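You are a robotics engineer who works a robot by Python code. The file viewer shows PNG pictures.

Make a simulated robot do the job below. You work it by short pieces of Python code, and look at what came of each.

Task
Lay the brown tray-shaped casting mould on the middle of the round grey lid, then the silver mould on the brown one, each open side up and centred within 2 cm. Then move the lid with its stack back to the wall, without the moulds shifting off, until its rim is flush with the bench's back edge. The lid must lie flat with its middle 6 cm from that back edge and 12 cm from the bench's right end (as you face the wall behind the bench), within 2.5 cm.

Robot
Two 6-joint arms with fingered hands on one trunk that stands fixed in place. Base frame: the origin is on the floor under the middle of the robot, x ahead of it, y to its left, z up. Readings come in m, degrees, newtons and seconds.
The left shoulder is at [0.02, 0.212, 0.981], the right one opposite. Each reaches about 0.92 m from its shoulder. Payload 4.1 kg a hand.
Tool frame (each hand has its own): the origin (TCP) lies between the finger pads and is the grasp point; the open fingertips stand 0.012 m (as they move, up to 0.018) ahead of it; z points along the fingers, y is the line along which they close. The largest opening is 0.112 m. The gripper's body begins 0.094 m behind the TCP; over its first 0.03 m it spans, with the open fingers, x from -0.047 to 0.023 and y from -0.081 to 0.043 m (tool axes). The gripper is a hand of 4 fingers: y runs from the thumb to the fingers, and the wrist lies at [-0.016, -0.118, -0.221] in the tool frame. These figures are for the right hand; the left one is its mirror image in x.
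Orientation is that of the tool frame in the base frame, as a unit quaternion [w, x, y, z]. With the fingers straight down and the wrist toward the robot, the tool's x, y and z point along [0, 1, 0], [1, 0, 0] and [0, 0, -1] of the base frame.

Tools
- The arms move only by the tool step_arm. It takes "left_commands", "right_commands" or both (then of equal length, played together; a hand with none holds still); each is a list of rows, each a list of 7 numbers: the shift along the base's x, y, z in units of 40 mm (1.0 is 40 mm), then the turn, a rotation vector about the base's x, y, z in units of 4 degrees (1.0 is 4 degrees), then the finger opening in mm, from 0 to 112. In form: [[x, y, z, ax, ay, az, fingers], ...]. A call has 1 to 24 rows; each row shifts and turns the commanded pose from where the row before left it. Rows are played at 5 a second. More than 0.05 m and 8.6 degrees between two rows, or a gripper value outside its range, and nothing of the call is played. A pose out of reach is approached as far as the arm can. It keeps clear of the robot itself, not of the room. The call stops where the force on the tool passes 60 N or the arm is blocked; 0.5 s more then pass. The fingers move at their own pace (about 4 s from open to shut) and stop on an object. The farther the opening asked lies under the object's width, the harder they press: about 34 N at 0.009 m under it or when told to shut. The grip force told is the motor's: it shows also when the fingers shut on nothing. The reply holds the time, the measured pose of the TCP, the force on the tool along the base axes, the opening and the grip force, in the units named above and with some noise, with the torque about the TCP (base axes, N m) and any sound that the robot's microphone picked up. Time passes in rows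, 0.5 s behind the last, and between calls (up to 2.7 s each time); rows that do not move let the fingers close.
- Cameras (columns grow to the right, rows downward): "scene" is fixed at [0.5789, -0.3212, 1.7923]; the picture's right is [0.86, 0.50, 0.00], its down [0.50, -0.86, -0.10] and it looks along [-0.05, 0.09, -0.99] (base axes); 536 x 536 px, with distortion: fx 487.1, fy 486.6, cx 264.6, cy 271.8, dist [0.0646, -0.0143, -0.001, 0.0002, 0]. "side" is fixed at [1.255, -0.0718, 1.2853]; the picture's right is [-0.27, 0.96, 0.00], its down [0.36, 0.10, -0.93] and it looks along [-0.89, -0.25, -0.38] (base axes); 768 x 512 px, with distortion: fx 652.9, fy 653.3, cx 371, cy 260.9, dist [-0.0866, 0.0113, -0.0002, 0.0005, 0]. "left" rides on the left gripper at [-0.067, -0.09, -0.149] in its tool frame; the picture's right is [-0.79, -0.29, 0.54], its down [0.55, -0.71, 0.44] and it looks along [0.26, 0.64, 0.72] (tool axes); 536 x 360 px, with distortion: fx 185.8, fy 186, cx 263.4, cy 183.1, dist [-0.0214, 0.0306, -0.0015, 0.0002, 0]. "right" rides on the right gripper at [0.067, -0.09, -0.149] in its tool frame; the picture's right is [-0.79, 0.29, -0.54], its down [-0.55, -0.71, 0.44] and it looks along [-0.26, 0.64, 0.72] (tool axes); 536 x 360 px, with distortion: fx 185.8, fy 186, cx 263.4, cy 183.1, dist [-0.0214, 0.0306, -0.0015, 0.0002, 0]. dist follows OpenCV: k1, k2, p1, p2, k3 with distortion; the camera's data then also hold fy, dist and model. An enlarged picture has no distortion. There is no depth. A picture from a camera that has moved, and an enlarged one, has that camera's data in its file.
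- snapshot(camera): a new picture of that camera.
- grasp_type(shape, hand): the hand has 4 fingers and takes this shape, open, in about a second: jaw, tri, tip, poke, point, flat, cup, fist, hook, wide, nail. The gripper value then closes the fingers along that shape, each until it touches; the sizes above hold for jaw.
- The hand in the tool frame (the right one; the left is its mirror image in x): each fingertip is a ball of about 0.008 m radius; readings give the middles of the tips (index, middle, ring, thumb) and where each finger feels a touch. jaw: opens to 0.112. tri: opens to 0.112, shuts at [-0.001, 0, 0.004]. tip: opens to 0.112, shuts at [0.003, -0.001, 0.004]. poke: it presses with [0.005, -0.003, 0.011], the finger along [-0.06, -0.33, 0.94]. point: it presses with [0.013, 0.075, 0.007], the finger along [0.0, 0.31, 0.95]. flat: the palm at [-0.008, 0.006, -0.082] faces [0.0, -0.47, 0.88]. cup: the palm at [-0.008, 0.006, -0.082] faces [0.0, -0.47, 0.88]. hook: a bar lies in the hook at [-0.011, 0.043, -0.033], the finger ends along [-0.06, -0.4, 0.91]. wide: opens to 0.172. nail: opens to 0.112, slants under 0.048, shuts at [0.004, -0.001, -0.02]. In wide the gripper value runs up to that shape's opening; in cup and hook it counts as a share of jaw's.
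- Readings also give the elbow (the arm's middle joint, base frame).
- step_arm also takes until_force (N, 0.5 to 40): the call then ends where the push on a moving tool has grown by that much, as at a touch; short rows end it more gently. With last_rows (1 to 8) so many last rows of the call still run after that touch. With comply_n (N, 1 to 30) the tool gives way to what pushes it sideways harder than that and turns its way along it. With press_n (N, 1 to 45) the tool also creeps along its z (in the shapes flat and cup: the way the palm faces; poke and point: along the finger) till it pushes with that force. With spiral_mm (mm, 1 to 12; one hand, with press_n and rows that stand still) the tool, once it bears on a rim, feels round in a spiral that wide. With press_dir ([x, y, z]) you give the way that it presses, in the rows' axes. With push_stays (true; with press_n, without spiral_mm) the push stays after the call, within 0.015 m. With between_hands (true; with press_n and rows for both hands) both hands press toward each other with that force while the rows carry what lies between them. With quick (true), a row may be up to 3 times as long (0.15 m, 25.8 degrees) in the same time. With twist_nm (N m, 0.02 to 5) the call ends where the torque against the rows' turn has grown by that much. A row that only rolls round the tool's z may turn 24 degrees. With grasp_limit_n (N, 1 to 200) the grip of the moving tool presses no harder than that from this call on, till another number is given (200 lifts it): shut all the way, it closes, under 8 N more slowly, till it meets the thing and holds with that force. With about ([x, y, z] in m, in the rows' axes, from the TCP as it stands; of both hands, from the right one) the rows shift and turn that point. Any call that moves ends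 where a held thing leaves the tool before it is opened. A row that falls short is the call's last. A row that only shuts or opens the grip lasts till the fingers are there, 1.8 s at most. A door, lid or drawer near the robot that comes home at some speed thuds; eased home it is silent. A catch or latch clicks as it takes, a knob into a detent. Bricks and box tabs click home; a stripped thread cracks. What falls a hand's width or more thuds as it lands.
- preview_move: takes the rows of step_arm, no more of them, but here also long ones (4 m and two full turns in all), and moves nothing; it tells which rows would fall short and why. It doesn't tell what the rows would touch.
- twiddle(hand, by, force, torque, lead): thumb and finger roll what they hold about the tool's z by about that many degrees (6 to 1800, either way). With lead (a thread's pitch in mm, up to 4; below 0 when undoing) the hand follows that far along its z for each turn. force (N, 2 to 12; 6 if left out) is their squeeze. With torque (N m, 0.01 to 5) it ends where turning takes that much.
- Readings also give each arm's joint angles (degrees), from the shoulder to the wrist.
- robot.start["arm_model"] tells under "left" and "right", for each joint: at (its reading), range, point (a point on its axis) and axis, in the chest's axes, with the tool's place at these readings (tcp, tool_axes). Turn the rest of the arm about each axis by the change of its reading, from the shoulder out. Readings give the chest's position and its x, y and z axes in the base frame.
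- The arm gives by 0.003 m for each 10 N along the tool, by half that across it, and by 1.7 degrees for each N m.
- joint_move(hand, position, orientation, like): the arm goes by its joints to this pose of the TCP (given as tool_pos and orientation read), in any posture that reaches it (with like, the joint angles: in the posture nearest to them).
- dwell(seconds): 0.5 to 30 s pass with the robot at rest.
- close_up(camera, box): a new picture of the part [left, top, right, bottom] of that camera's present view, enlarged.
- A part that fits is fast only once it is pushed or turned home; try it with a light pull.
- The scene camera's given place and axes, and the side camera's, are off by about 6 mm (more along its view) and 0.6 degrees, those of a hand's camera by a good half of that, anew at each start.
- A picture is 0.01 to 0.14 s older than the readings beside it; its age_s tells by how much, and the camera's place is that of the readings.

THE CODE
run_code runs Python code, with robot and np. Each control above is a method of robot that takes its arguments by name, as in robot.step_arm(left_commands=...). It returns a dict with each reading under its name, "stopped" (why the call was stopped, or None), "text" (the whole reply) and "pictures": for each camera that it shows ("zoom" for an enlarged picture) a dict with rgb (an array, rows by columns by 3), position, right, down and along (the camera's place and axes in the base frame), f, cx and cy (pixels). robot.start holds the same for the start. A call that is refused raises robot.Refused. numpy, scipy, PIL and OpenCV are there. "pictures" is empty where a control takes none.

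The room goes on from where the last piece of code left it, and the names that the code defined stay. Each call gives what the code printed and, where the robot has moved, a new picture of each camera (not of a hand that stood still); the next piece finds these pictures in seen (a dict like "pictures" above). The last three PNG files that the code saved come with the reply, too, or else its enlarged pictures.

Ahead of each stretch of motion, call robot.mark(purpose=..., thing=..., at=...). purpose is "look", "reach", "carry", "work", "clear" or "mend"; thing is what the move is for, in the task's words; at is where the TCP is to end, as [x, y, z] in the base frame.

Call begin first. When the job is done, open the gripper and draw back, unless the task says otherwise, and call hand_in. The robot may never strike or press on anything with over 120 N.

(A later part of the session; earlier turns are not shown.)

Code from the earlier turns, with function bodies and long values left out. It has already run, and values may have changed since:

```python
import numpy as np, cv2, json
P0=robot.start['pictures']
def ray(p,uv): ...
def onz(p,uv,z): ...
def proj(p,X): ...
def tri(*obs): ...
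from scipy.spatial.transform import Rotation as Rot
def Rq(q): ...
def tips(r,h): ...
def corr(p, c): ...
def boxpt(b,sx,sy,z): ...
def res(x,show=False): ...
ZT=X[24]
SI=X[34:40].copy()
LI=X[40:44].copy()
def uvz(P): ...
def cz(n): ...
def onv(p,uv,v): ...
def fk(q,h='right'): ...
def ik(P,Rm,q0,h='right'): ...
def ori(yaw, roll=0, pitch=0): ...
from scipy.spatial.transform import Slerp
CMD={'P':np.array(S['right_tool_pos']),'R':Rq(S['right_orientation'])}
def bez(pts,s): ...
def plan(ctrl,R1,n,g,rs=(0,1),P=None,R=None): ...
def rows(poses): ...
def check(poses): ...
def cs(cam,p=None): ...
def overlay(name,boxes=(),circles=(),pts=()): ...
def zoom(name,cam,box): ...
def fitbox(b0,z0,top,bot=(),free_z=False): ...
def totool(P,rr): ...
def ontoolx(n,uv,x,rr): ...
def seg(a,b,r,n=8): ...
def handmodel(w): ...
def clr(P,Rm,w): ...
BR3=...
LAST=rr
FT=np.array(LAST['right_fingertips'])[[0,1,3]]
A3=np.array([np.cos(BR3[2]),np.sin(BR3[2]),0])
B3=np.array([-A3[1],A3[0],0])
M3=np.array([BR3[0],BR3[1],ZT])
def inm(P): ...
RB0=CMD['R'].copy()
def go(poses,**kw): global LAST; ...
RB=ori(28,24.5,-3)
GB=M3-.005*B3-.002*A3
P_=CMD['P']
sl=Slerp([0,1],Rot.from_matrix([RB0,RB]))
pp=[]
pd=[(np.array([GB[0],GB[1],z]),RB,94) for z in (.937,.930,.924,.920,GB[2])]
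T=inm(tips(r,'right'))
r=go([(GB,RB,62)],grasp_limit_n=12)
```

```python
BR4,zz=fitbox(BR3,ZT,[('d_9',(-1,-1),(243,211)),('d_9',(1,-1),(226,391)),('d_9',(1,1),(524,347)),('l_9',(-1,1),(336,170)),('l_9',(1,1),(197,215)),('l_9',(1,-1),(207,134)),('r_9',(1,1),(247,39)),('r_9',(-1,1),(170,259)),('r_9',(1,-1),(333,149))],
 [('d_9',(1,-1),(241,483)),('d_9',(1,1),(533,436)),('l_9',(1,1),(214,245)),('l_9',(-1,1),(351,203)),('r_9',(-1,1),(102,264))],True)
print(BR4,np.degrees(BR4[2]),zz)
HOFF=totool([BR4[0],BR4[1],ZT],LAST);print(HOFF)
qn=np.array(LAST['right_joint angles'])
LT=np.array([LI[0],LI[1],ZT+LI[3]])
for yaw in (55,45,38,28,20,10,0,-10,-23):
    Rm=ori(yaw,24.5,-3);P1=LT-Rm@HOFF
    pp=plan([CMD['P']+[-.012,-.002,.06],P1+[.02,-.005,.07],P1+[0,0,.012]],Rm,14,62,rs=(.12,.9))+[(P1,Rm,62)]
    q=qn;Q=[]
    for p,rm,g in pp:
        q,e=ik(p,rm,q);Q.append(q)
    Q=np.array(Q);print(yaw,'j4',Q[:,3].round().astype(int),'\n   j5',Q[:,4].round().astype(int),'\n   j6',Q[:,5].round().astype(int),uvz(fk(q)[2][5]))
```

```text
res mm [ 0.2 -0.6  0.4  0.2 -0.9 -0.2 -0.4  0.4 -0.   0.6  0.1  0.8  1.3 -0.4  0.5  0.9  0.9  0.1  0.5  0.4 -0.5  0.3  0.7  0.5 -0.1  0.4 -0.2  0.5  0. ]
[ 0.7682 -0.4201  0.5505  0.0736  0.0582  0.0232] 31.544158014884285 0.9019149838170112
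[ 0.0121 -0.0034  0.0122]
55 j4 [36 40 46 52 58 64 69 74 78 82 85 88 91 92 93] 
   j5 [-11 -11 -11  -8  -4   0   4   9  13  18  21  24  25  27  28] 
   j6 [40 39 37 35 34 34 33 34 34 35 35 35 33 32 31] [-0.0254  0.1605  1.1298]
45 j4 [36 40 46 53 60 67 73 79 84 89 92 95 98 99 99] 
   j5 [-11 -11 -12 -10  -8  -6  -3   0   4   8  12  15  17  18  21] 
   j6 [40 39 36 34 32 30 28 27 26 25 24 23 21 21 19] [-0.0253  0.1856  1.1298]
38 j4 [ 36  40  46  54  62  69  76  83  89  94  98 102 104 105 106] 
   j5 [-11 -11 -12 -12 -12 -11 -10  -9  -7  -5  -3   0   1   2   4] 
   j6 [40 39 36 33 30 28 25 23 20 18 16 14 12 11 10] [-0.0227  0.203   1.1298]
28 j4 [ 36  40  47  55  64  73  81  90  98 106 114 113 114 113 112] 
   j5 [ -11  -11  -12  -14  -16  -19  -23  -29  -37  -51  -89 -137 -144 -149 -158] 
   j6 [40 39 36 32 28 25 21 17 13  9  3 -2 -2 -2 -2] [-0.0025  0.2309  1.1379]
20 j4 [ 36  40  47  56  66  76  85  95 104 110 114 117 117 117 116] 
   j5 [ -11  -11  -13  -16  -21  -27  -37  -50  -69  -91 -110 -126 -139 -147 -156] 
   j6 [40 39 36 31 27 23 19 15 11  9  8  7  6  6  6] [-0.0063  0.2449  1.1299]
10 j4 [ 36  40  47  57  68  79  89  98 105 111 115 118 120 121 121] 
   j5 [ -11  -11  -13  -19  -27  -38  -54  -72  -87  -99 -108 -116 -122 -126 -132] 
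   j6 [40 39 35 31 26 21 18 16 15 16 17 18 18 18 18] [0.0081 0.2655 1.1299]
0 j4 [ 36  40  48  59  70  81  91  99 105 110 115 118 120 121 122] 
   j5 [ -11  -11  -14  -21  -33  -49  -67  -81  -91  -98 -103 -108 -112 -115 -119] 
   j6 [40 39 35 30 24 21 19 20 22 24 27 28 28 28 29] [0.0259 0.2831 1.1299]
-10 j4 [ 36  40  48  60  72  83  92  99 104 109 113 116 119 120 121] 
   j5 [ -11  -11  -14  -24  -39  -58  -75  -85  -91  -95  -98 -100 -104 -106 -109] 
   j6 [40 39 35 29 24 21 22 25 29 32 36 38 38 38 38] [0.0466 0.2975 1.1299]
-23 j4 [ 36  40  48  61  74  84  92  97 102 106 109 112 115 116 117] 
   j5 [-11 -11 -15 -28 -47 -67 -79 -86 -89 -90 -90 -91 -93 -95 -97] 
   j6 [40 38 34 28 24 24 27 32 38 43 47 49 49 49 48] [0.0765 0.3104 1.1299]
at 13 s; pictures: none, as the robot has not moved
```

```python
RP=ori(-25,24.5,-3);PB=LT-RP@HOFF
pp=plan([CMD['P']+[-.015,-.004,.06],PB+[.02,-.005,.07],PB+[0,0,.012]],RP,18,62,rs=(.15,.92))
print([round(clr(p,rm,.072)[0],3) for p,rm,g in pp])
pv=robot.preview_move(right_commands=rows(pp))['text'];print(pv)
if 'every row is in reach' in pv:
    robot.mark(purpose='carry',thing='brown casting mould',at=PB.tolist())
    r=go(pp)
    def held(rr,b,off,yaw):
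        c=np.array(rr['right_tool_pos'])+Rq(rr['right_orientation'])@off
        return np.array([c[0],c[1],yaw,*b[3:]]),c[2]
    hb=held(r,BR4,HOFF,BR4[2]-np.radians(53));print(hb)
    zoom('d_10','side',[210,250,360,350]);zoom('l_10','left',[315,100,411,164]);zoom('r_10','right',[160,150,370,290])
    for n in ('d_10','l_10','r_10'): overlay(n,[hb],[(LI,LI[2],ZT+LI[3])])
```

```text
[np.float64(0.014), np.float64(0.016), np.float64(0.018), np.float64(0.021), np.float64(0.026), np.float64(0.034), np.float64(0.044), np.float64(0.057), np.float64(0.072), np.float64(0.088), np.float64(0.105), np.float64(0.121), np.float64(0.137), np.float64(0.151), np.float64(0.162), np.float64(0.17), np.float64(0.175), np.float64(0.177)]
every row is in reach
right fingertips at the last pose, as now bent (base frame): [[0.595, -0.395, 0.932], [0.589, -0.412, 0.942], [0.528, -0.374, 1.001], [0.513, -0.368, 0.934]]
t: 17.5
right_tool_pos: [0.5532, -0.3824, 0.9382]
right_orientation: [0.136, 0.82, 0.532, -0.164]
right_contact_force: [0.0, 0.1, -3.6]
right_ft_torque: [-0.02, 0.01, 0.02]
right_gripper_width: 0.0705
right_finger_force: 11.7
right_shape: tri
right_fingertips: [[0.01, 0.042, 0.0051], [-0.0113, 0.0437, 0.0043], [-0.0279, -0.0239, -0.0636], [-0.001, -0.0444, 0.003]]
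right_touch: [[0.0098, 0.0367, 0.0054], [-0.0109, 0.0381, 0.0035], -, [-0.0002, -0.0375, 0.0042]]
right_joint angles: [-0.6, 25.3, 0.0, 115.0, -93.4, 50.2, 84.8]
right_elbow: [0.2122, -0.3209, 1.2832]
right joints allow a turn about the tool's z of: [110.0, -30.0]
ok True stopped None goal [ 0.5532 -0.3845  0.9394] err 0.0024
(array([ 0.5532, -0.3759, -0.3745,  0.0736,  0.0582,  0.0232]), np.float64(0.9219341182627215))
at 17 s; pictures: scene, right, side, d_10.png, l_10.png, r_10.png
```

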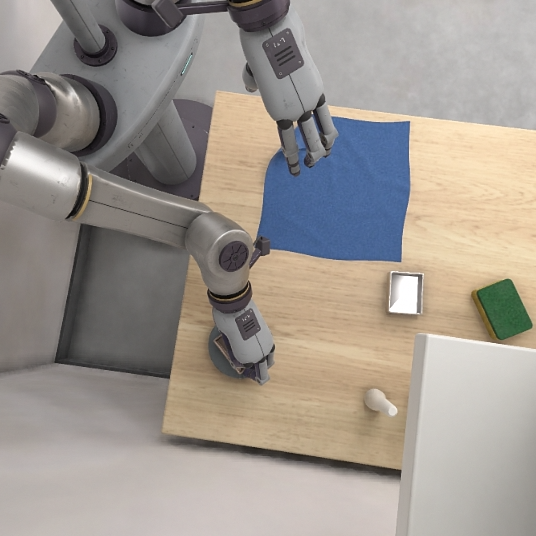

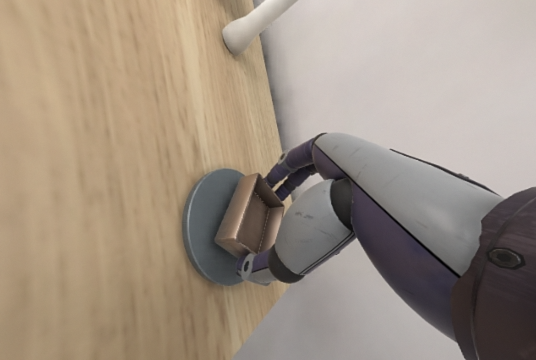

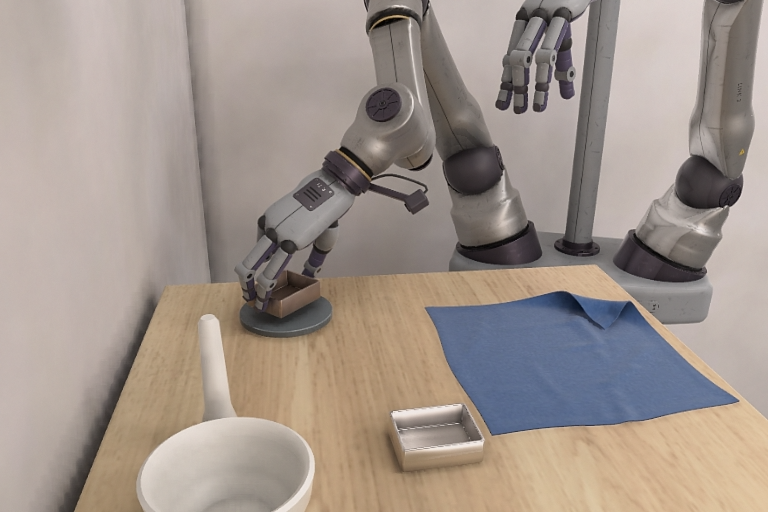

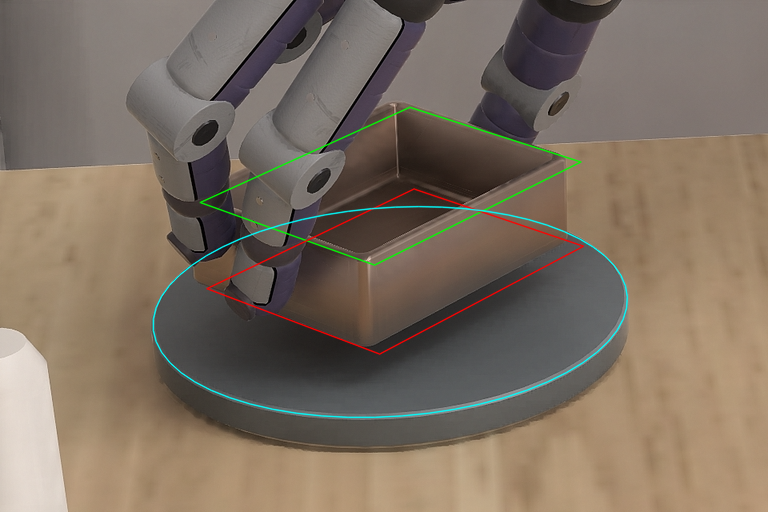

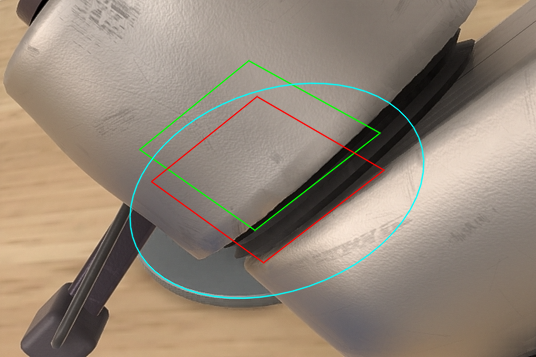

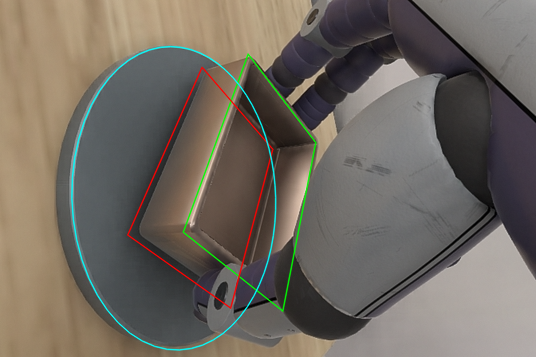

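```python
P_=CMD['P'].copy()
r=go([(P_-[0,0,d],RP,62) for d in (.003,.006,.0085,.0105,.012,.0135)],until_force=3.5)
print('dropped',.9382-r['right_tool_pos'][2])
if .9382-r['right_tool_pos'][2]>.009:
    robot.mark(purpose='clear',thing='brown casting mould',at=(CMD['P']+[0,0,.04]).tolist())
    r=go([(CMD['P'],CMD['R'],92)])
zoom('d_10','side',[210,250,360,350]);zoom('r_10','right',[160,150,370,290])
qn=np.array(LAST['right_joint angles'])
print('left tips',tips(LAST,'left'))
for yaw,roll,pitch in ((26,0,0),(26,6,-2),(26,10,-2),(26,12,-2),(26,15,-2)):
    Rm=ori(yaw,roll,pitch)
    for z in (.919,.955):
        P=np.array([SI[0],SI[1],z]);q,e=ik(P,Rm,[-10,60,0,35,-8,50,-19]);print(yaw,roll,pitch,z,q.round(),round(e,4),fk(q)[2][3:6].round(3).tolist())
```

```text
t: 19.4
right_tool_pos: [0.5548, -0.3841, 0.9278]
right_orientation: [0.135, 0.82, 0.531, -0.164]
right_contact_force: [0.3, 0.4, -1.4]
right_ft_torque: [0.04, 0.01, 0.0]
right_gripper_width: 0.0704
right_finger_force: 11.3
right_shape: tri
right_fingertips: [[0.01, 0.042, 0.0051], [-0.0113, 0.0437, 0.0043], [-0.0279, -0.0239, -0.0636], [0.0004, -0.0445, 0.003]]
right_touch: [[0.0099, 0.0373, 0.0045], [-0.0117, 0.0368, 0.0037], -, [-0.0001, -0.0383, 0.004]]
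right_joint angles: [0.2, 26.1, 0.0, 115.9, -95.2, 49.8, 86.8]
right_elbow: [0.2168, -0.3226, 1.2803]
right joints allow a turn about the tool's z of: [110.0, -30.0]
stopped in row 6 (right hand): the force on the tool changed by as much as was asked; the commanded pose now lies on the row's line, as far along as the tool got
ok False stopped stopped in row 6 (right hand): the force on the tool changed by as much as was asked; the commanded pose now lies on the row's line, as far along as the tool got goal [ 0.5532 -0.3845  0.9259] err 0.0025
dropped 0.010400000000000076
t: 20.9
right_tool_pos: [0.5548, -0.3841, 0.9278]
right_orientation: [0.136, 0.82, 0.531, -0.163]
right_contact_force: [0.6, 0.2, -1.8]
right_mean force: [0.19, -0.04, -0.39]
right_ft_torque: [-0.04, 0.01, 0.05]
right_gripper_width: 0.0925
right_finger_force: 0.2
right_shape: tri
right_fingertips: [[0.0106, 0.0531, 0.005], [-0.0112, 0.0522, 0.0037], [-0.0266, -0.0212, -0.0462], [0.0003, -0.0558, 0.0032]]
right_joint angles: [0.2, 26.1, 0.0, 115.9, -95.4, 49.9, 86.9]
right_elbow: [0.2168, -0.3226, 1.2803]
right joints allow a turn about the tool's z of: [110.0, -30.0]
ok True stopped None goal [ 0.5548 -0.3841  0.9278] err 0.0
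left tips [[ 0.5057 -0.1264  1.1725]
 [ 0.5172 -0.1071  1.1727]
 [ 0.5277 -0.0868  1.177 ]
 [ 0.3987 -0.0566  1.1747]]
26 0 0 0.919 [-10.  68.   0.  23.  -8.  58. -19.] 0.0 [[0.374, -0.19, 1.104], [0.463, -0.188, 1.143], [0.662, -0.216, 1.14]]
26 0 0 0.955 [-11.  68.   0.  15.  -9.  64. -19.] 0.005 [[0.374, -0.182, 1.103], [0.457, -0.182, 1.152], [0.654, -0.216, 1.174]]
26 6 -2 0.919 [-12.  59.   0.  45. -17.  41. -14.] 0.0 [[0.353, -0.203, 1.154], [0.447, -0.19, 1.172], [0.645, -0.199, 1.137]]
26 6 -2 0.955 [-13.  60.   0.  37. -16.  49. -15.] 0.0 [[0.353, -0.196, 1.153], [0.445, -0.185, 1.184], [0.645, -0.199, 1.173]]
26 10 -2 0.919 [-12.  57.   0.  52. -25.  36.  -8.] 0.0 [[0.347, -0.203, 1.165], [0.441, -0.185, 1.177], [0.638, -0.185, 1.136]]
26 10 -2 0.955 [-14.  58.   0.  45. -22.  43. -11.] 0.0 [[0.345, -0.196, 1.167], [0.438, -0.181, 1.191], [0.638, -0.185, 1.172]]
26 12 -2 0.919 [-13.  57.   0.  55. -30.  34.  -5.] 0.0 [[0.344, -0.203, 1.17], [0.439, -0.183, 1.178], [0.635, -0.178, 1.135]]
26 12 -2 0.955 [-14.  57.   0.  48. -26.  41.  -9.] 0.0 [[0.342, -0.196, 1.173], [0.435, -0.179, 1.193], [0.635, -0.178, 1.171]]
26 15 -2 0.919 [-13.  56.   0.  60. -37.  31.   1.] 0.0 [[0.34, -0.203, 1.176], [0.435, -0.18, 1.179], [0.63, -0.168, 1.133]]
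26 15 -2 0.955 [-15.  55.   0.  53. -32.  38.  -4.] 0.0 [[0.337, -0.197, 1.181], [0.431, -0.176, 1.196], [0.63, -0.168, 1.169]]
at 21 s; pictures: scene, right, side, d_10.png, r_10.png
```

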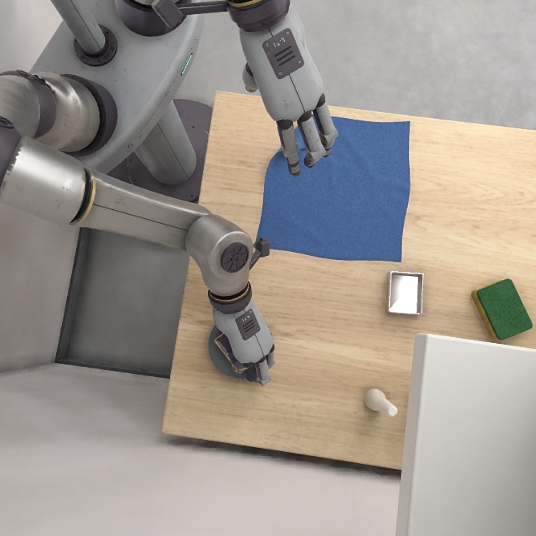

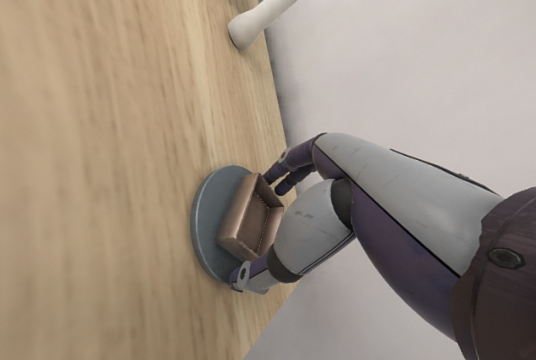

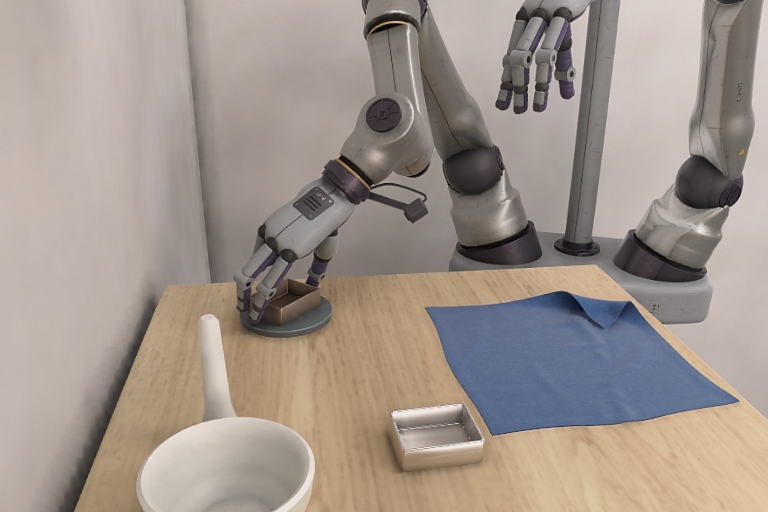

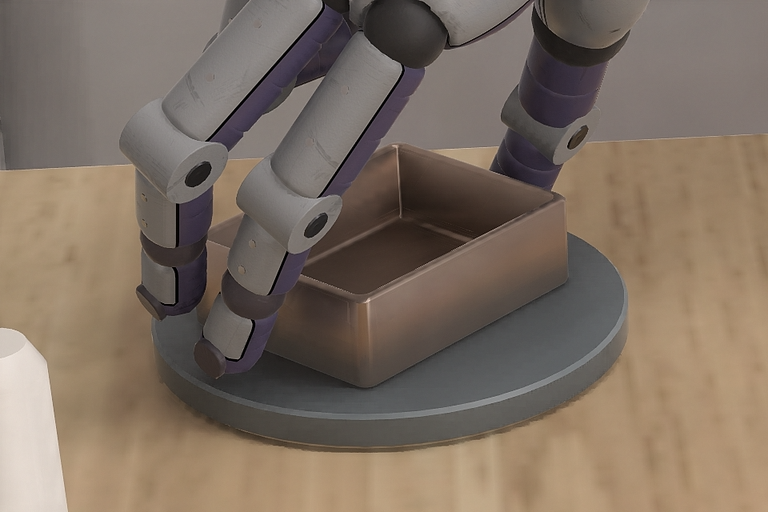

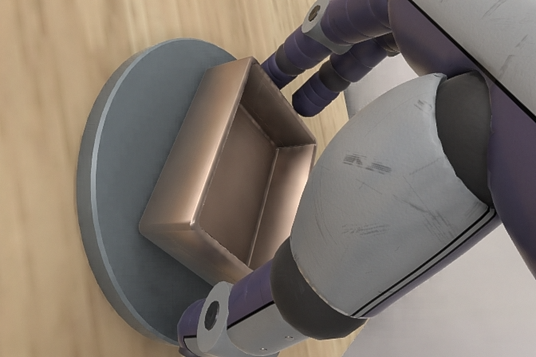

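```python
RS=ori(np.degrees(SI[2])-90,8,-1.5);GS=np.array([SI[0],SI[1],.919])
P_=CMD['P'].copy()
up=[(P_+[0,0,d],CMD['R'],92) for d in (.005,.016,.030)]
pp=up+plan([P_+[0,0,.085],GS+[-.03,-.035,.095],GS+[0,0,.036]],RS,15,lambda t:92 if t<.25 else 84,rs=(.03,.9),P=up[-1][0])
check(pp)
n=len(pp);t=np.clip(np.arange(n+1)/11,0,1);e=np.diff(3*t*t-2*t**3)
lrows=[[0,float(.11*d/.04),0,0,0,0,112] for d in e]
print(robot.preview_move(right_commands=rows(pp),left_commands=lrows)['text'])
print(ik(np.array(LAST['left_tool_pos'])+[0,.11,0],Rq(LAST['left_orientation']),LAST['left_joint angles'],'left'))
```

```text
max step 0.03078037431218611 5.56191930762926
[0.117 0.166 0.933] [  0  26   0 116 -95  50  86] wrist [0.082 0.311 1.135] cam [0.138 0.32  1.036] 0.0
[0.117 0.166 0.944] [ -1  25   0 115 -93  50  84] wrist [0.082 0.311 1.146] cam [0.138 0.32  1.047] 0.0
[0.117 0.166 0.958] [ -2  24   0 113 -90  51  81] wrist [0.082 0.311 1.16 ] cam [0.138 0.32  1.061] 0.0
[0.119 0.167 0.966] [ -3  24   0 112 -88  51  79] wrist [0.084 0.312 1.169] cam [0.14  0.321 1.07 ] 0.0
[0.128 0.172 0.977] [ -4  23   0 111 -86  50  75] wrist [0.087 0.312 1.181] cam [0.143 0.325 1.082] 0.0
[0.144 0.18  0.985] [ -5  24   0 108 -84  48  71] wrist [0.093 0.314 1.192] cam [0.149 0.331 1.094] 0.0
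[0.164 0.19  0.991] [ -6  25   0 105 -80  46  65] wrist [0.103 0.315 1.201] cam [0.158 0.339 1.103] 0.0
[0.188 0.202 0.996] [ -7  26   0 102 -77  43  59] wrist [0.115 0.316 1.208] cam [0.169 0.347 1.112] 0.0
[0.214 0.215 0.998] [ -8  28   0  97 -72  41  52] wrist [0.13  0.316 1.213] cam [0.181 0.354 1.118] 0.0
[0.241 0.228 0.999] [-10  31   0  92 -66  38  44] wrist [0.147 0.316 1.215] cam [0.195 0.361 1.122] 0.0
[0.268 0.242 0.998] [-11  34   0  86 -58  37  34] wrist [0.165 0.314 1.216] cam [0.21  0.366 1.125] 0.0
[0.295 0.256 0.996] [-12  38   0  79 -49  36  22] wrist [0.184 0.311 1.214] cam [0.225 0.37  1.125] 0.0
[0.321 0.269 0.991] [-12  42   0  70 -39  37  10] wrist [0.204 0.308 1.211] cam [0.24  0.373 1.123] 0.0
[0.344 0.281 0.986] [-13  46   0  61 -30  40  -1] wrist [0.223 0.305 1.205] cam [0.254 0.374 1.119] 0.0
[0.364 0.291 0.978] [-13  51   0  52 -22  43 -10] wrist [0.24  0.301 1.197] cam [0.267 0.375 1.114] 0.0
[0.38  0.299 0.97 ] [-13  55   0  45 -19  46 -14] wrist [0.255 0.304 1.188] cam [0.28  0.379 1.106] 0.0
[0.391 0.304 0.961] [-13  58   0  41 -19  47 -14] wrist [0.266 0.309 1.18 ] cam [0.291 0.384 1.097] 0.0
[0.396 0.307 0.955] [-13  59   0  39 -19  47 -14] wrist [0.271 0.312 1.173] cam [0.296 0.387 1.091] 0.0
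right hand would fall short: row 17, 18 (row 17: the arm would meet the other arm; short by 0.015 m and 0.0 degrees; no clear posture reaches the last pose from here; it does with the tool turned by [6.0, -13.0, 2.0] degrees about the base axes)
right fingertips at the last pose, as now bent (base frame): [[0.803, -0.117, 0.949], [0.812, -0.136, 0.953], [0.748, -0.177, 1.003], [0.71, -0.174, 0.95]]
every row is in reach
left fingertips at the last pose, as now bent (base frame): [[0.505, -0.018, 1.173], [0.517, 0.002, 1.173], [0.528, 0.022, 1.177], [0.399, 0.052, 1.175]]
right fingertips at the last pose, as now bent (base frame): [[0.803, -0.117, 0.949], [0.812, -0.136, 0.953], [0.748, -0.177, 1.003], [0.71, -0.174, 0.95]]
(array([-44.5741,  14.7877,   0.    ,  88.1388, -27.2233,  56.5119,  22.0768]), np.float64(5.194697492415731e-07))
at 21 s; pictures: scene, side
```

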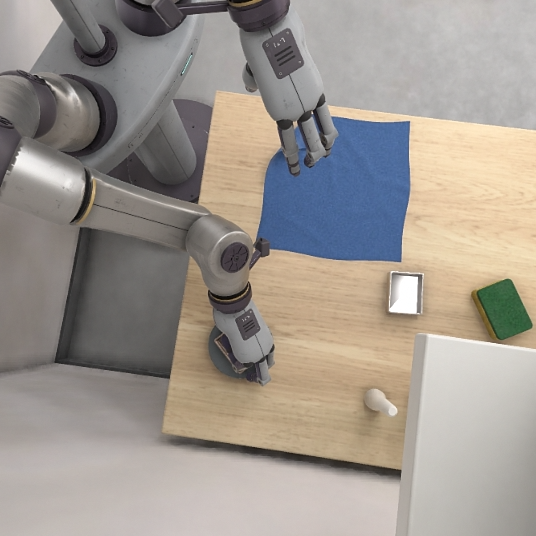

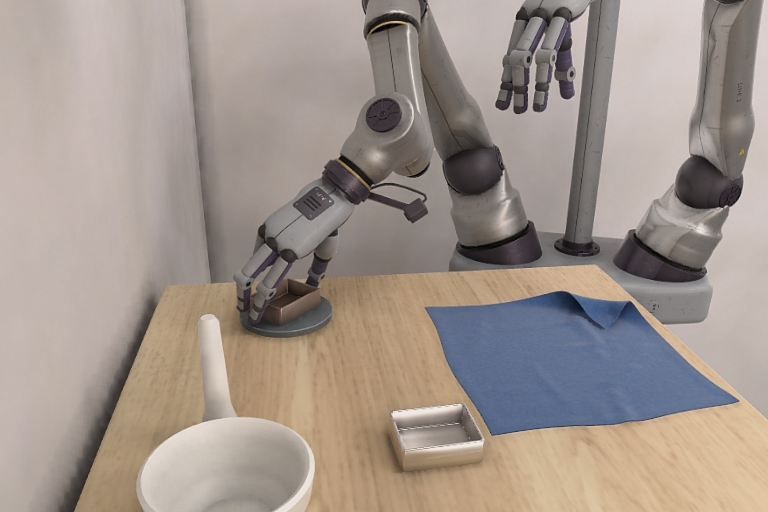

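```python
t=np.arange(7)/6;E=3*t*t-2*t**3
up=[(P_+[0,0,.034*d],CMD['R'],92) for d in E[1:]]
lrows=[[0,float(.11*d/.04),0,0,0,0,112] for d in np.diff(E)]
robot.mark(purpose='clear',thing='brown casting mould',at=up[-1][0].tolist())
r=go(up,left_commands=lrows);print(r['left_tool_pos'])
pp=plan([P_+[0.005,0.005,.075],GS+[-.03,-.035,.085],GS+[0,0,.036]],RS,15,lambda t:92 if t<.25 else 84,rs=(.03,.9))
pv=robot.preview_move(right_commands=rows(pp+[(GS,RS,84)]))['text'];print(pv)
if r['ok'] and 'short' not in pv:
    robot.mark(purpose='reach',thing='silver mould',at=GS.tolist())
    r=go(pp);print(tips(r,'right'))
```

```text
t: 22.6
right_tool_pos: [0.5536, -0.3836, 0.9614]
right_orientation: [0.135, 0.82, 0.531, -0.164]
right_contact_force: [0.3, -0.3, 0.4]
right_ft_torque: [-0.01, -0.02, 0.0]
right_gripper_width: 0.0925
right_finger_force: 0.0
right_shape: tri
right_fingertips: [[0.0106, 0.0531, 0.005], [-0.0115, 0.054, 0.0034], [-0.0266, -0.0212, -0.0462], [0.0003, -0.0558, 0.0032]]
right_joint angles: [-2.1, 23.6, 0.0, 113.2, -89.3, 51.2, 80.1]
right_elbow: [0.2025, -0.3163, 1.2892]
right joints allow a turn about the tool's z of: [100.0, -110.0]
ok True stopped None goal [ 0.5548 -0.3841  0.9618] err 0.0014
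[0.4556, 0.0227, 1.1772]
every row is in reach
right fingertips at the last pose, as now bent (base frame): [[0.803, -0.117, 0.914], [0.813, -0.136, 0.918], [0.748, -0.177, 0.968], [0.71, -0.174, 0.914]]
t: 26.2
right_tool_pos: [0.7597, -0.1489, 0.9545]
right_orientation: [0.068, 0.528, 0.846, -0.028]
right_contact_force: [1.2, 0.4, -0.6]
right_ft_torque: [0.04, 0.0, -0.01]
right_gripper_width: 0.086
right_finger_force: 0.1
right_shape: tri
right_fingertips: [[0.011, 0.0504, 0.0043], [-0.0108, 0.0482, 0.0042], [-0.0271, -0.0215, -0.0449], [-0.0001, -0.0495, 0.0045]]
right_joint angles: [-13.4, 59.1, 0.0, 39.8, -19.6, 47.0, -13.2]
right_elbow: [0.35, -0.1919, 1.1604]
right joints allow a turn about the tool's z of: [70.0, 0.0]
ok True stopped None goal [ 0.7606 -0.1493  0.955 ] err 0.0011
[[ 0.8005 -0.1174  0.9499]
 [ 0.808  -0.1378  0.9531]
 [ 0.7483 -0.1771  1.0023]
 [ 0.7157 -0.1713  0.9489]]
at 26 s; pictures: scene, right, left, side
```

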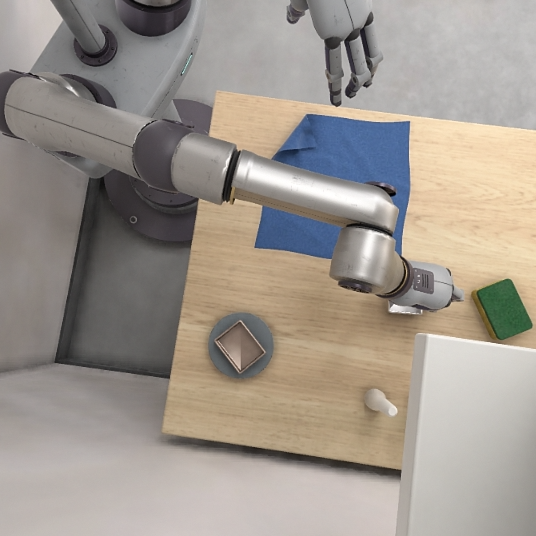

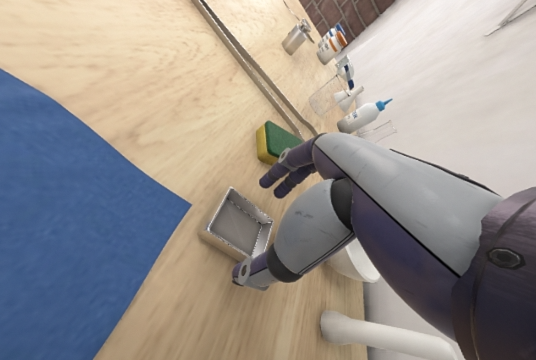

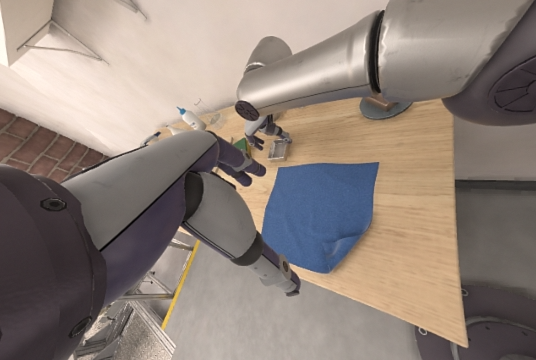

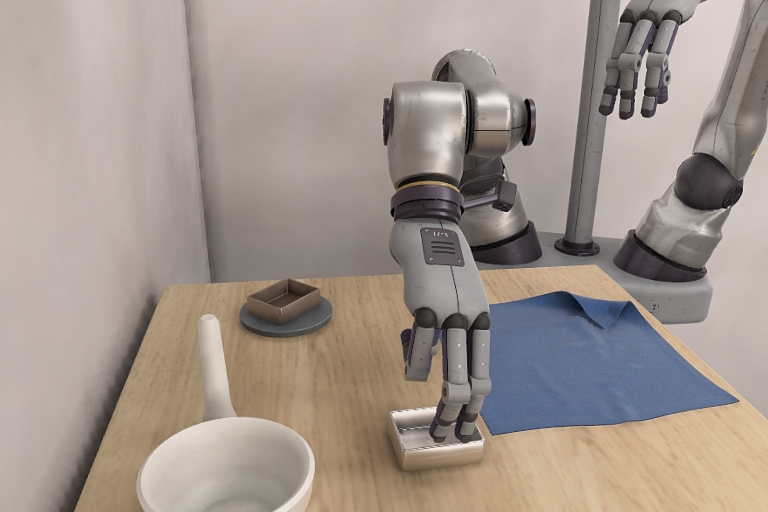

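```python
zoom('r_11','right',[160,150,370,290]);overlay('r_11',[(SI,ZT)])
zoom('d_11','side',[355,370,520,480]);overlay('d_11',[(SI,ZT)])
zoom('s_11','scene',[196,300,286,390]);overlay('s_11',[],[(LI,LI[2],ZT+LI[3])])
```

```text
at 26 s; pictures: r_11.png, d_11.png, s_11.png
```

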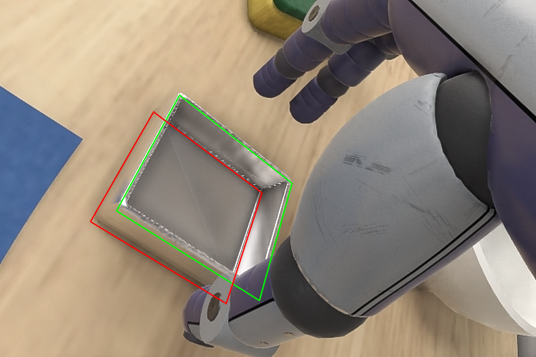

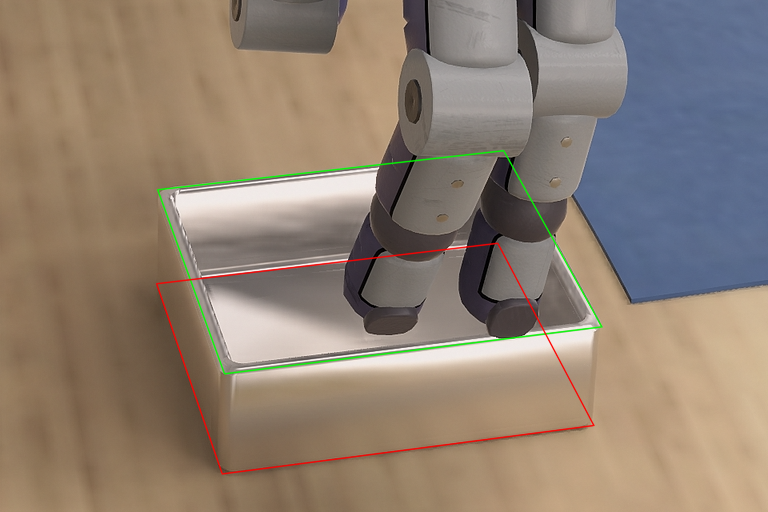

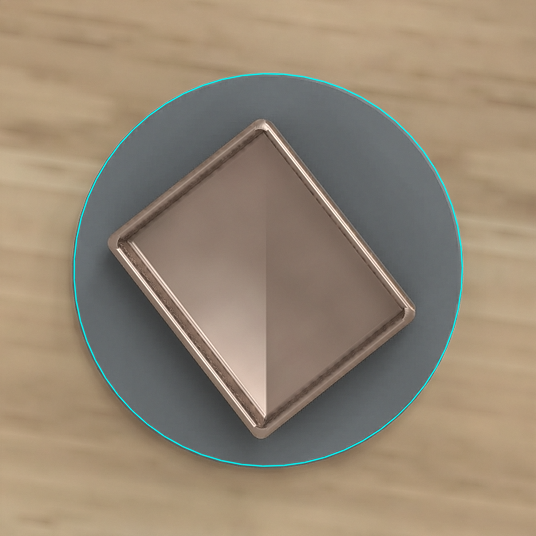

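```python
b0=BR4.copy();b0[:3]=[LI[0],LI[1],-.37]
BL,zz=fitbox(b0,ZT+LI[3],[('s_11',(-1,1),(264,117)),('s_11',(1,1),(417,316)),('s_11',(1,-1),(260,441)),('s_11',(-1,-1),(105,242))]);print(BL,np.degrees(BL[2]),BL[:2]-LI[:2])
robot.mark(purpose='reach',thing='silver mould',at=GS.tolist())
r=go(plan([GS],RS,6,84))
sn=robot.snapshot(camera='side')['pictures']['side']['rgb'].astype(float)
a_=cv2.GaussianBlur(sn[405:478,380:420].mean(2),(0,0),1);b_=cv2.GaussianBlur(P0['side']['rgb'][405:478,380:420].astype(float).mean(2),(0,0),1)
cc=np.corrcoef(a_.ravel(),b_.ravel())[0,1];print('same place',cc)
if r['ok'] and cc>.7:
    r=go([(GS,RS,48)],grasp_limit_n=12)
print(tips(r,'right'))
zoom('r_12','right',[190,160,340,270]);zoom('d_12','side',[370,390,505,480]);zoom('s_12','scene',[360,248,450,338])
```

```text
res mm [-0.4  0.4 -0.2  0.   0.  -0.1  0.5 -0.3  0. ]
[ 0.5539 -0.38   -0.3762  0.0736  0.0582  0.0232] -21.552670886549446 [ 0.0006 -0.002 ]
t: 27.6
right_tool_pos: [0.7592, -0.1493, 0.9195]
right_orientation: [0.067, 0.53, 0.845, -0.028]
right_contact_force: [0.4, 0.2, -0.2]
right_ft_torque: [-0.01, -0.02, -0.04]
right_gripper_width: 0.086
right_finger_force: 0.1
right_shape: tri
right_fingertips: [[0.011, 0.0504, 0.0043], [-0.0108, 0.0482, 0.0042], [-0.0271, -0.0215, -0.0449], [-0.0001, -0.0495, 0.0045]]
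right_joint angles: [-12.2, 58.8, 0.0, 47.4, -21.5, 39.7, -10.8]
right_elbow: [0.3472, -0.2023, 1.1553]
right joints allow a turn about the tool's z of: [0.0, -10.0]
ok True stopped None goal [ 0.7606 -0.1493  0.919 ] err 0.0015
same place 0.730463704649839
t: 29.1
right_tool_pos: [0.7592, -0.1491, 0.9196]
right_orientation: [0.067, 0.529, 0.846, -0.028]
right_contact_force: [0.7, -0.2, 0.1]
right_mean force: [0.3, 0.06, 0.02]
right_ft_torque: [-0.02, -0.02, 0.04]
right_gripper_width: 0.0547
right_finger_force: 11.8
right_shape: tri
right_fingertips: [[0.0086, 0.0339, 0.0034], [-0.0108, 0.0348, 0.0043], [-0.0267, -0.0233, -0.053], [-0.0002, -0.0365, 0.0031]]
right_touch: [[0.0093, 0.0292, 0.005], [-0.0108, 0.0275, 0.0039], -, [-0.0001, -0.0313, 0.0026]]
right_joint angles: [-12.3, 58.8, 0.0, 47.5, -21.5, 39.6, -10.9]
right_elbow: [0.3472, -0.2023, 1.1553]
right joints allow a turn about the tool's z of: [0.0, -10.0]
ok True stopped None goal [ 0.7606 -0.1493  0.919 ] err 0.0015
[[ 0.7862 -0.127   0.9158]
 [ 0.7955 -0.1439  0.9177]
 [ 0.7454 -0.1768  0.9753]
 [ 0.7268 -0.1657  0.9157]]
at 29 s; pictures: scene, right, side, r_12.png, d_12.png, s_12.png
```

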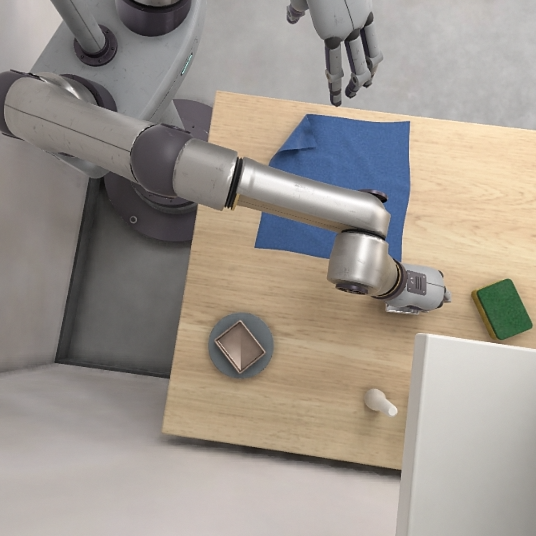

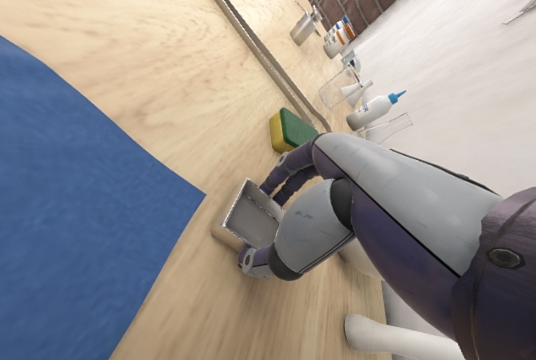

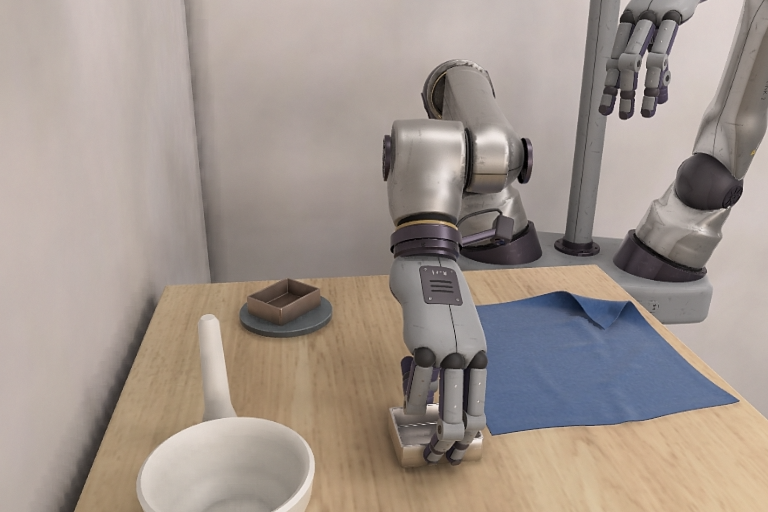

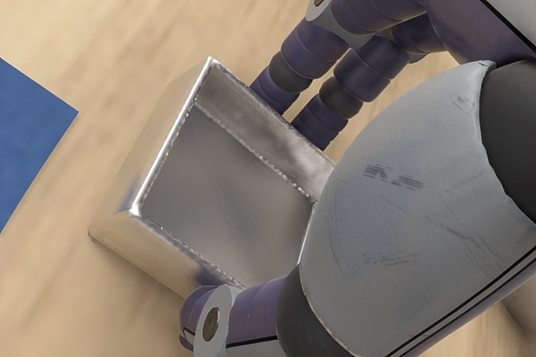

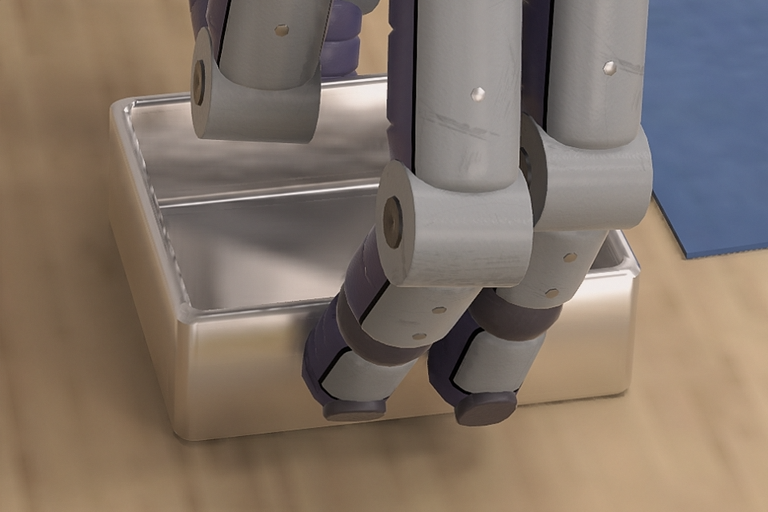

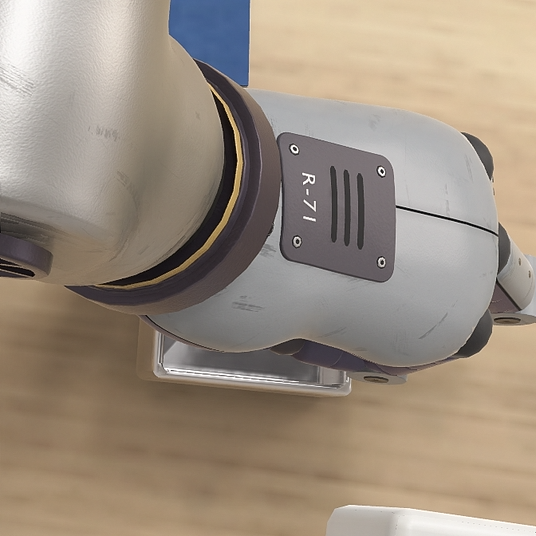

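```python
SI2,zz=fitbox(SI,ZT,[('d_12',(-1,1),(109,101)),('d_12',(-1,-1),(177,323)),('d_12',(1,-1),(643,271)),('s_12',(-1,1),(151,378)),('s_12',(-1,-1),(351,396)),('r_12',(1,-1),(210,56)),('r_12',(1,1),(129,213))],[('d_12',(-1,-1),(176,442)),('d_12',(1,-1),(632,393)),('r_12',(1,1),(86,235))],True)
print(SI2,np.degrees(SI2[2]),zz)
SOFF=totool([SI2[0],SI2[1],ZT],LAST)
dyaw=np.degrees(BL[2])+90-np.degrees(SI2[2]);print(SOFF,dyaw)
RP2=Rot.from_euler('z',dyaw,degrees=True).as_matrix()@RS
ST=np.array([BL[0]-.0002,BL[1]+.0005,ZT+LI[3]+BL[5]]);PS=ST-RP2@SOFF
pp=plan([CMD['P']+[-.005,-.005,.085],PS+[.02,.025,.07],PS+[0,0,.012]],RP2,18,48,rs=(.1,.9))
pv=robot.preview_move(right_commands=rows(pp))['text'];print(pv)
if 'short' not in pv:
    robot.mark(purpose='carry',thing='silver mould',at=PS.tolist())
    r=go(pp)
    hs=held(r,SI2,SOFF,SI2[2]+np.radians(dyaw));print(hs,ST)
    zoom('d_13','side',[210,245,360,345]);zoom('s_13','scene',[196,300,286,390]);zoom('r_13','right',[160,150,370,290])
    for n in ('d_13','s_13','r_13'): overlay(n,[hs,(BL,ZT+LI[3])])
```

```text
res mm [ 0.5 -0.2  0.6 -0.2 -0.1  0.7  0.7 -1.2 -0.3 -0.3  1.5  0.6  0.3  1.3  0.3  0.2  0.1  0.3  0.2  0.3 -0. ]
[ 0.7564 -0.1504  1.9918  0.0735  0.0587  0.0231] 114.12352588013466 0.9014474060970501
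[ 0.0026 -0.0035  0.0178] -45.676196766684114
every row is in reach
right fingertips at the last pose, as now bent (base frame): [[0.59, -0.384, 0.96], [0.583, -0.403, 0.963], [0.526, -0.391, 1.021], [0.52, -0.369, 0.96]]
t: 33.1
right_tool_pos: [0.5555, -0.3798, 0.9641]
right_orientation: [0.051, 0.815, 0.576, -0.05]
right_contact_force: [0.3, 0.3, -1.7]
right_ft_torque: [0.0, 0.03, 0.02]
right_gripper_width: 0.0538
right_finger_force: 11.6
right_shape: tri
right_fingertips: [[0.0086, 0.0339, 0.0034], [-0.0108, 0.0348, 0.0043], [-0.0272, -0.0237, -0.0629], [-0.0002, -0.038, 0.0027]]
right_touch: [[0.009, 0.0295, 0.0039], [-0.0106, 0.0279, 0.0039], -, [0.0, -0.0316, 0.0031]]
right_joint angles: [3.8, 18.1, 0.0, 113.8, -81.9, 31.8, 74.3]
right_elbow: [0.1694, -0.338, 1.2997]
right joints allow a turn about the tool's z of: [120.0, -10.0]
ok True stopped None goal [ 0.5565 -0.3806  0.9644] err 0.0013
(array([ 0.5527, -0.3787,  1.1946,  0.0735,  0.0587,  0.0231]), np.float64(0.9460592291347867)) [ 0.5537 -0.3795  0.9344]
at 33 s; pictures: scene, right, side, d_13.png, s_13.png, r_13.png
```

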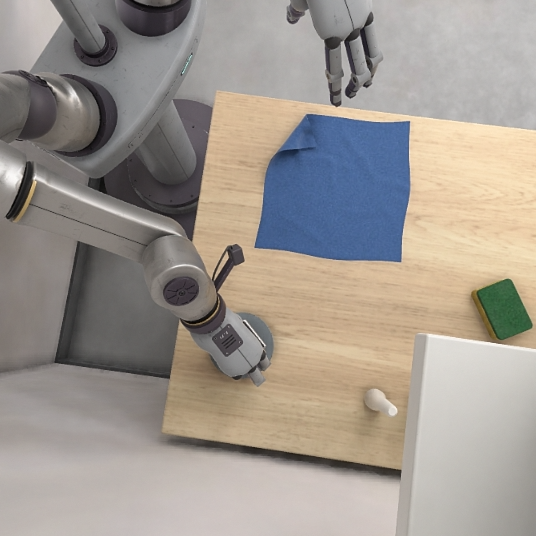

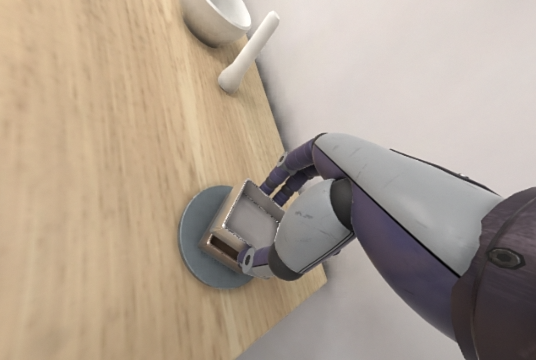

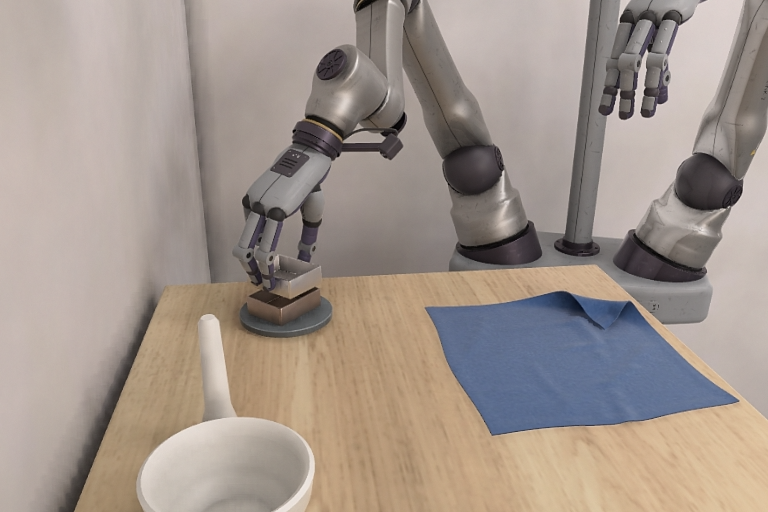

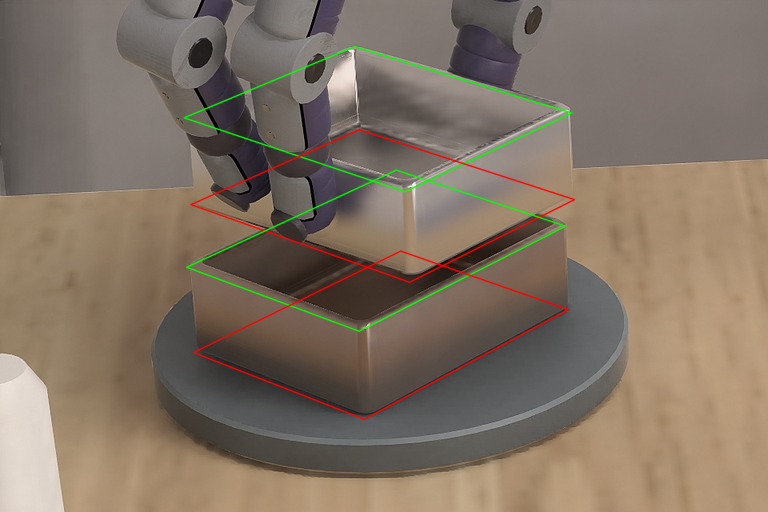

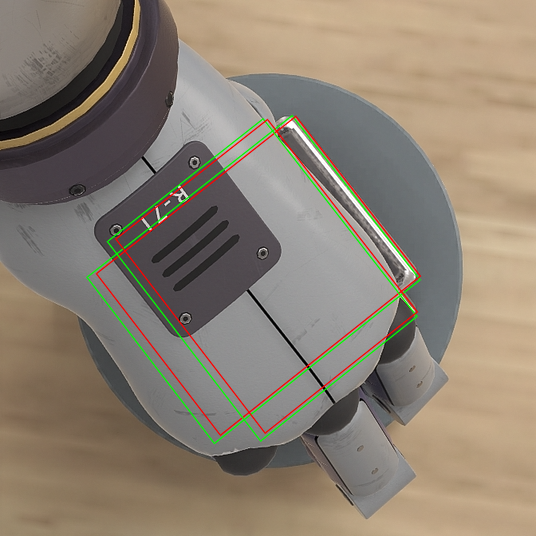

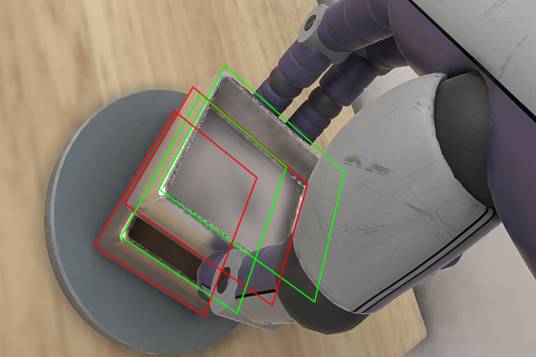

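```python
P_=CMD['P'].copy();z0=LAST['right_tool_pos'][2]
r=go([(P_-[0,0,d],RP2,48) for d in (.003,.006,.0085,.0105,.012,.0135)],until_force=3.5)
print('dropped',z0-r['right_tool_pos'][2])
if z0-r['right_tool_pos'][2]>.0095:
    robot.mark(purpose='clear',thing='silver mould',at=(CMD['P']+[0,0,.04]).tolist())
    r=go([(CMD['P'],CMD['R'],84)])
zoom('d_14','side',[210,245,360,345]);zoom('r_14','right',[160,150,370,290])
```

```text
t: 35.2
right_tool_pos: [0.5565, -0.3791, 0.9545]
right_orientation: [0.05, 0.815, 0.576, -0.051]
right_contact_force: [-0.3, 0.4, -2.3]
right_ft_torque: [-0.01, -0.03, -0.01]
right_gripper_width: 0.0537
right_finger_force: 12.1
right_shape: tri
right_fingertips: [[0.0082, 0.0333, 0.0042], [-0.0109, 0.0332, 0.0046], [-0.0272, -0.0237, -0.0629], [-0.0011, -0.0376, 0.0028]]
right_touch: [[0.0089, 0.0283, 0.0041], [-0.0114, 0.0276, 0.0048], -, [-0.0009, -0.0321, 0.003]]
right_joint angles: [4.7, 18.8, 0.0, 114.8, -85.2, 30.9, 77.4]
right_elbow: [0.1725, -0.3416, 1.2956]
right joints allow a turn about the tool's z of: [120.0, -10.0]
stopped in row 6 (right hand): the force on the tool changed by as much as was asked; the commanded pose now lies on the row's line, as far along as the tool got
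ok False stopped stopped in row 6 (right hand): the force on the tool changed by as much as was asked; the commanded pose now lies on the row's line, as far along as the tool got goal [ 0.5565 -0.3806  0.9509] err 0.0039
dropped 0.009599999999999942
t: 36.9
right_tool_pos: [0.5565, -0.3791, 0.9545]
right_orientation: [0.051, 0.815, 0.576, -0.05]
right_contact_force: [0.1, -0.7, 0.1]
right_mean force: [-0.16, 0.06, -0.14]
right_ft_torque: [0.02, -0.02, -0.01]
right_gripper_width: 0.0846
right_finger_force: 0.1
right_shape: tri
right_fingertips: [[0.0107, 0.049, 0.0049], [-0.0109, 0.0504, 0.004], [-0.0268, -0.0214, -0.0464], [0.0002, -0.051, 0.0033]]
right_joint angles: [4.8, 18.8, 0.0, 114.8, -85.3, 30.9, 77.5]
right_elbow: [0.1725, -0.3416, 1.2956]
right joints allow a turn about the tool's z of: [120.0, -10.0]
ok True stopped None goal [ 0.5565 -0.3791  0.9545] err 0.0
at 37 s; pictures: scene, right, side, d_14.png, r_14.png
```

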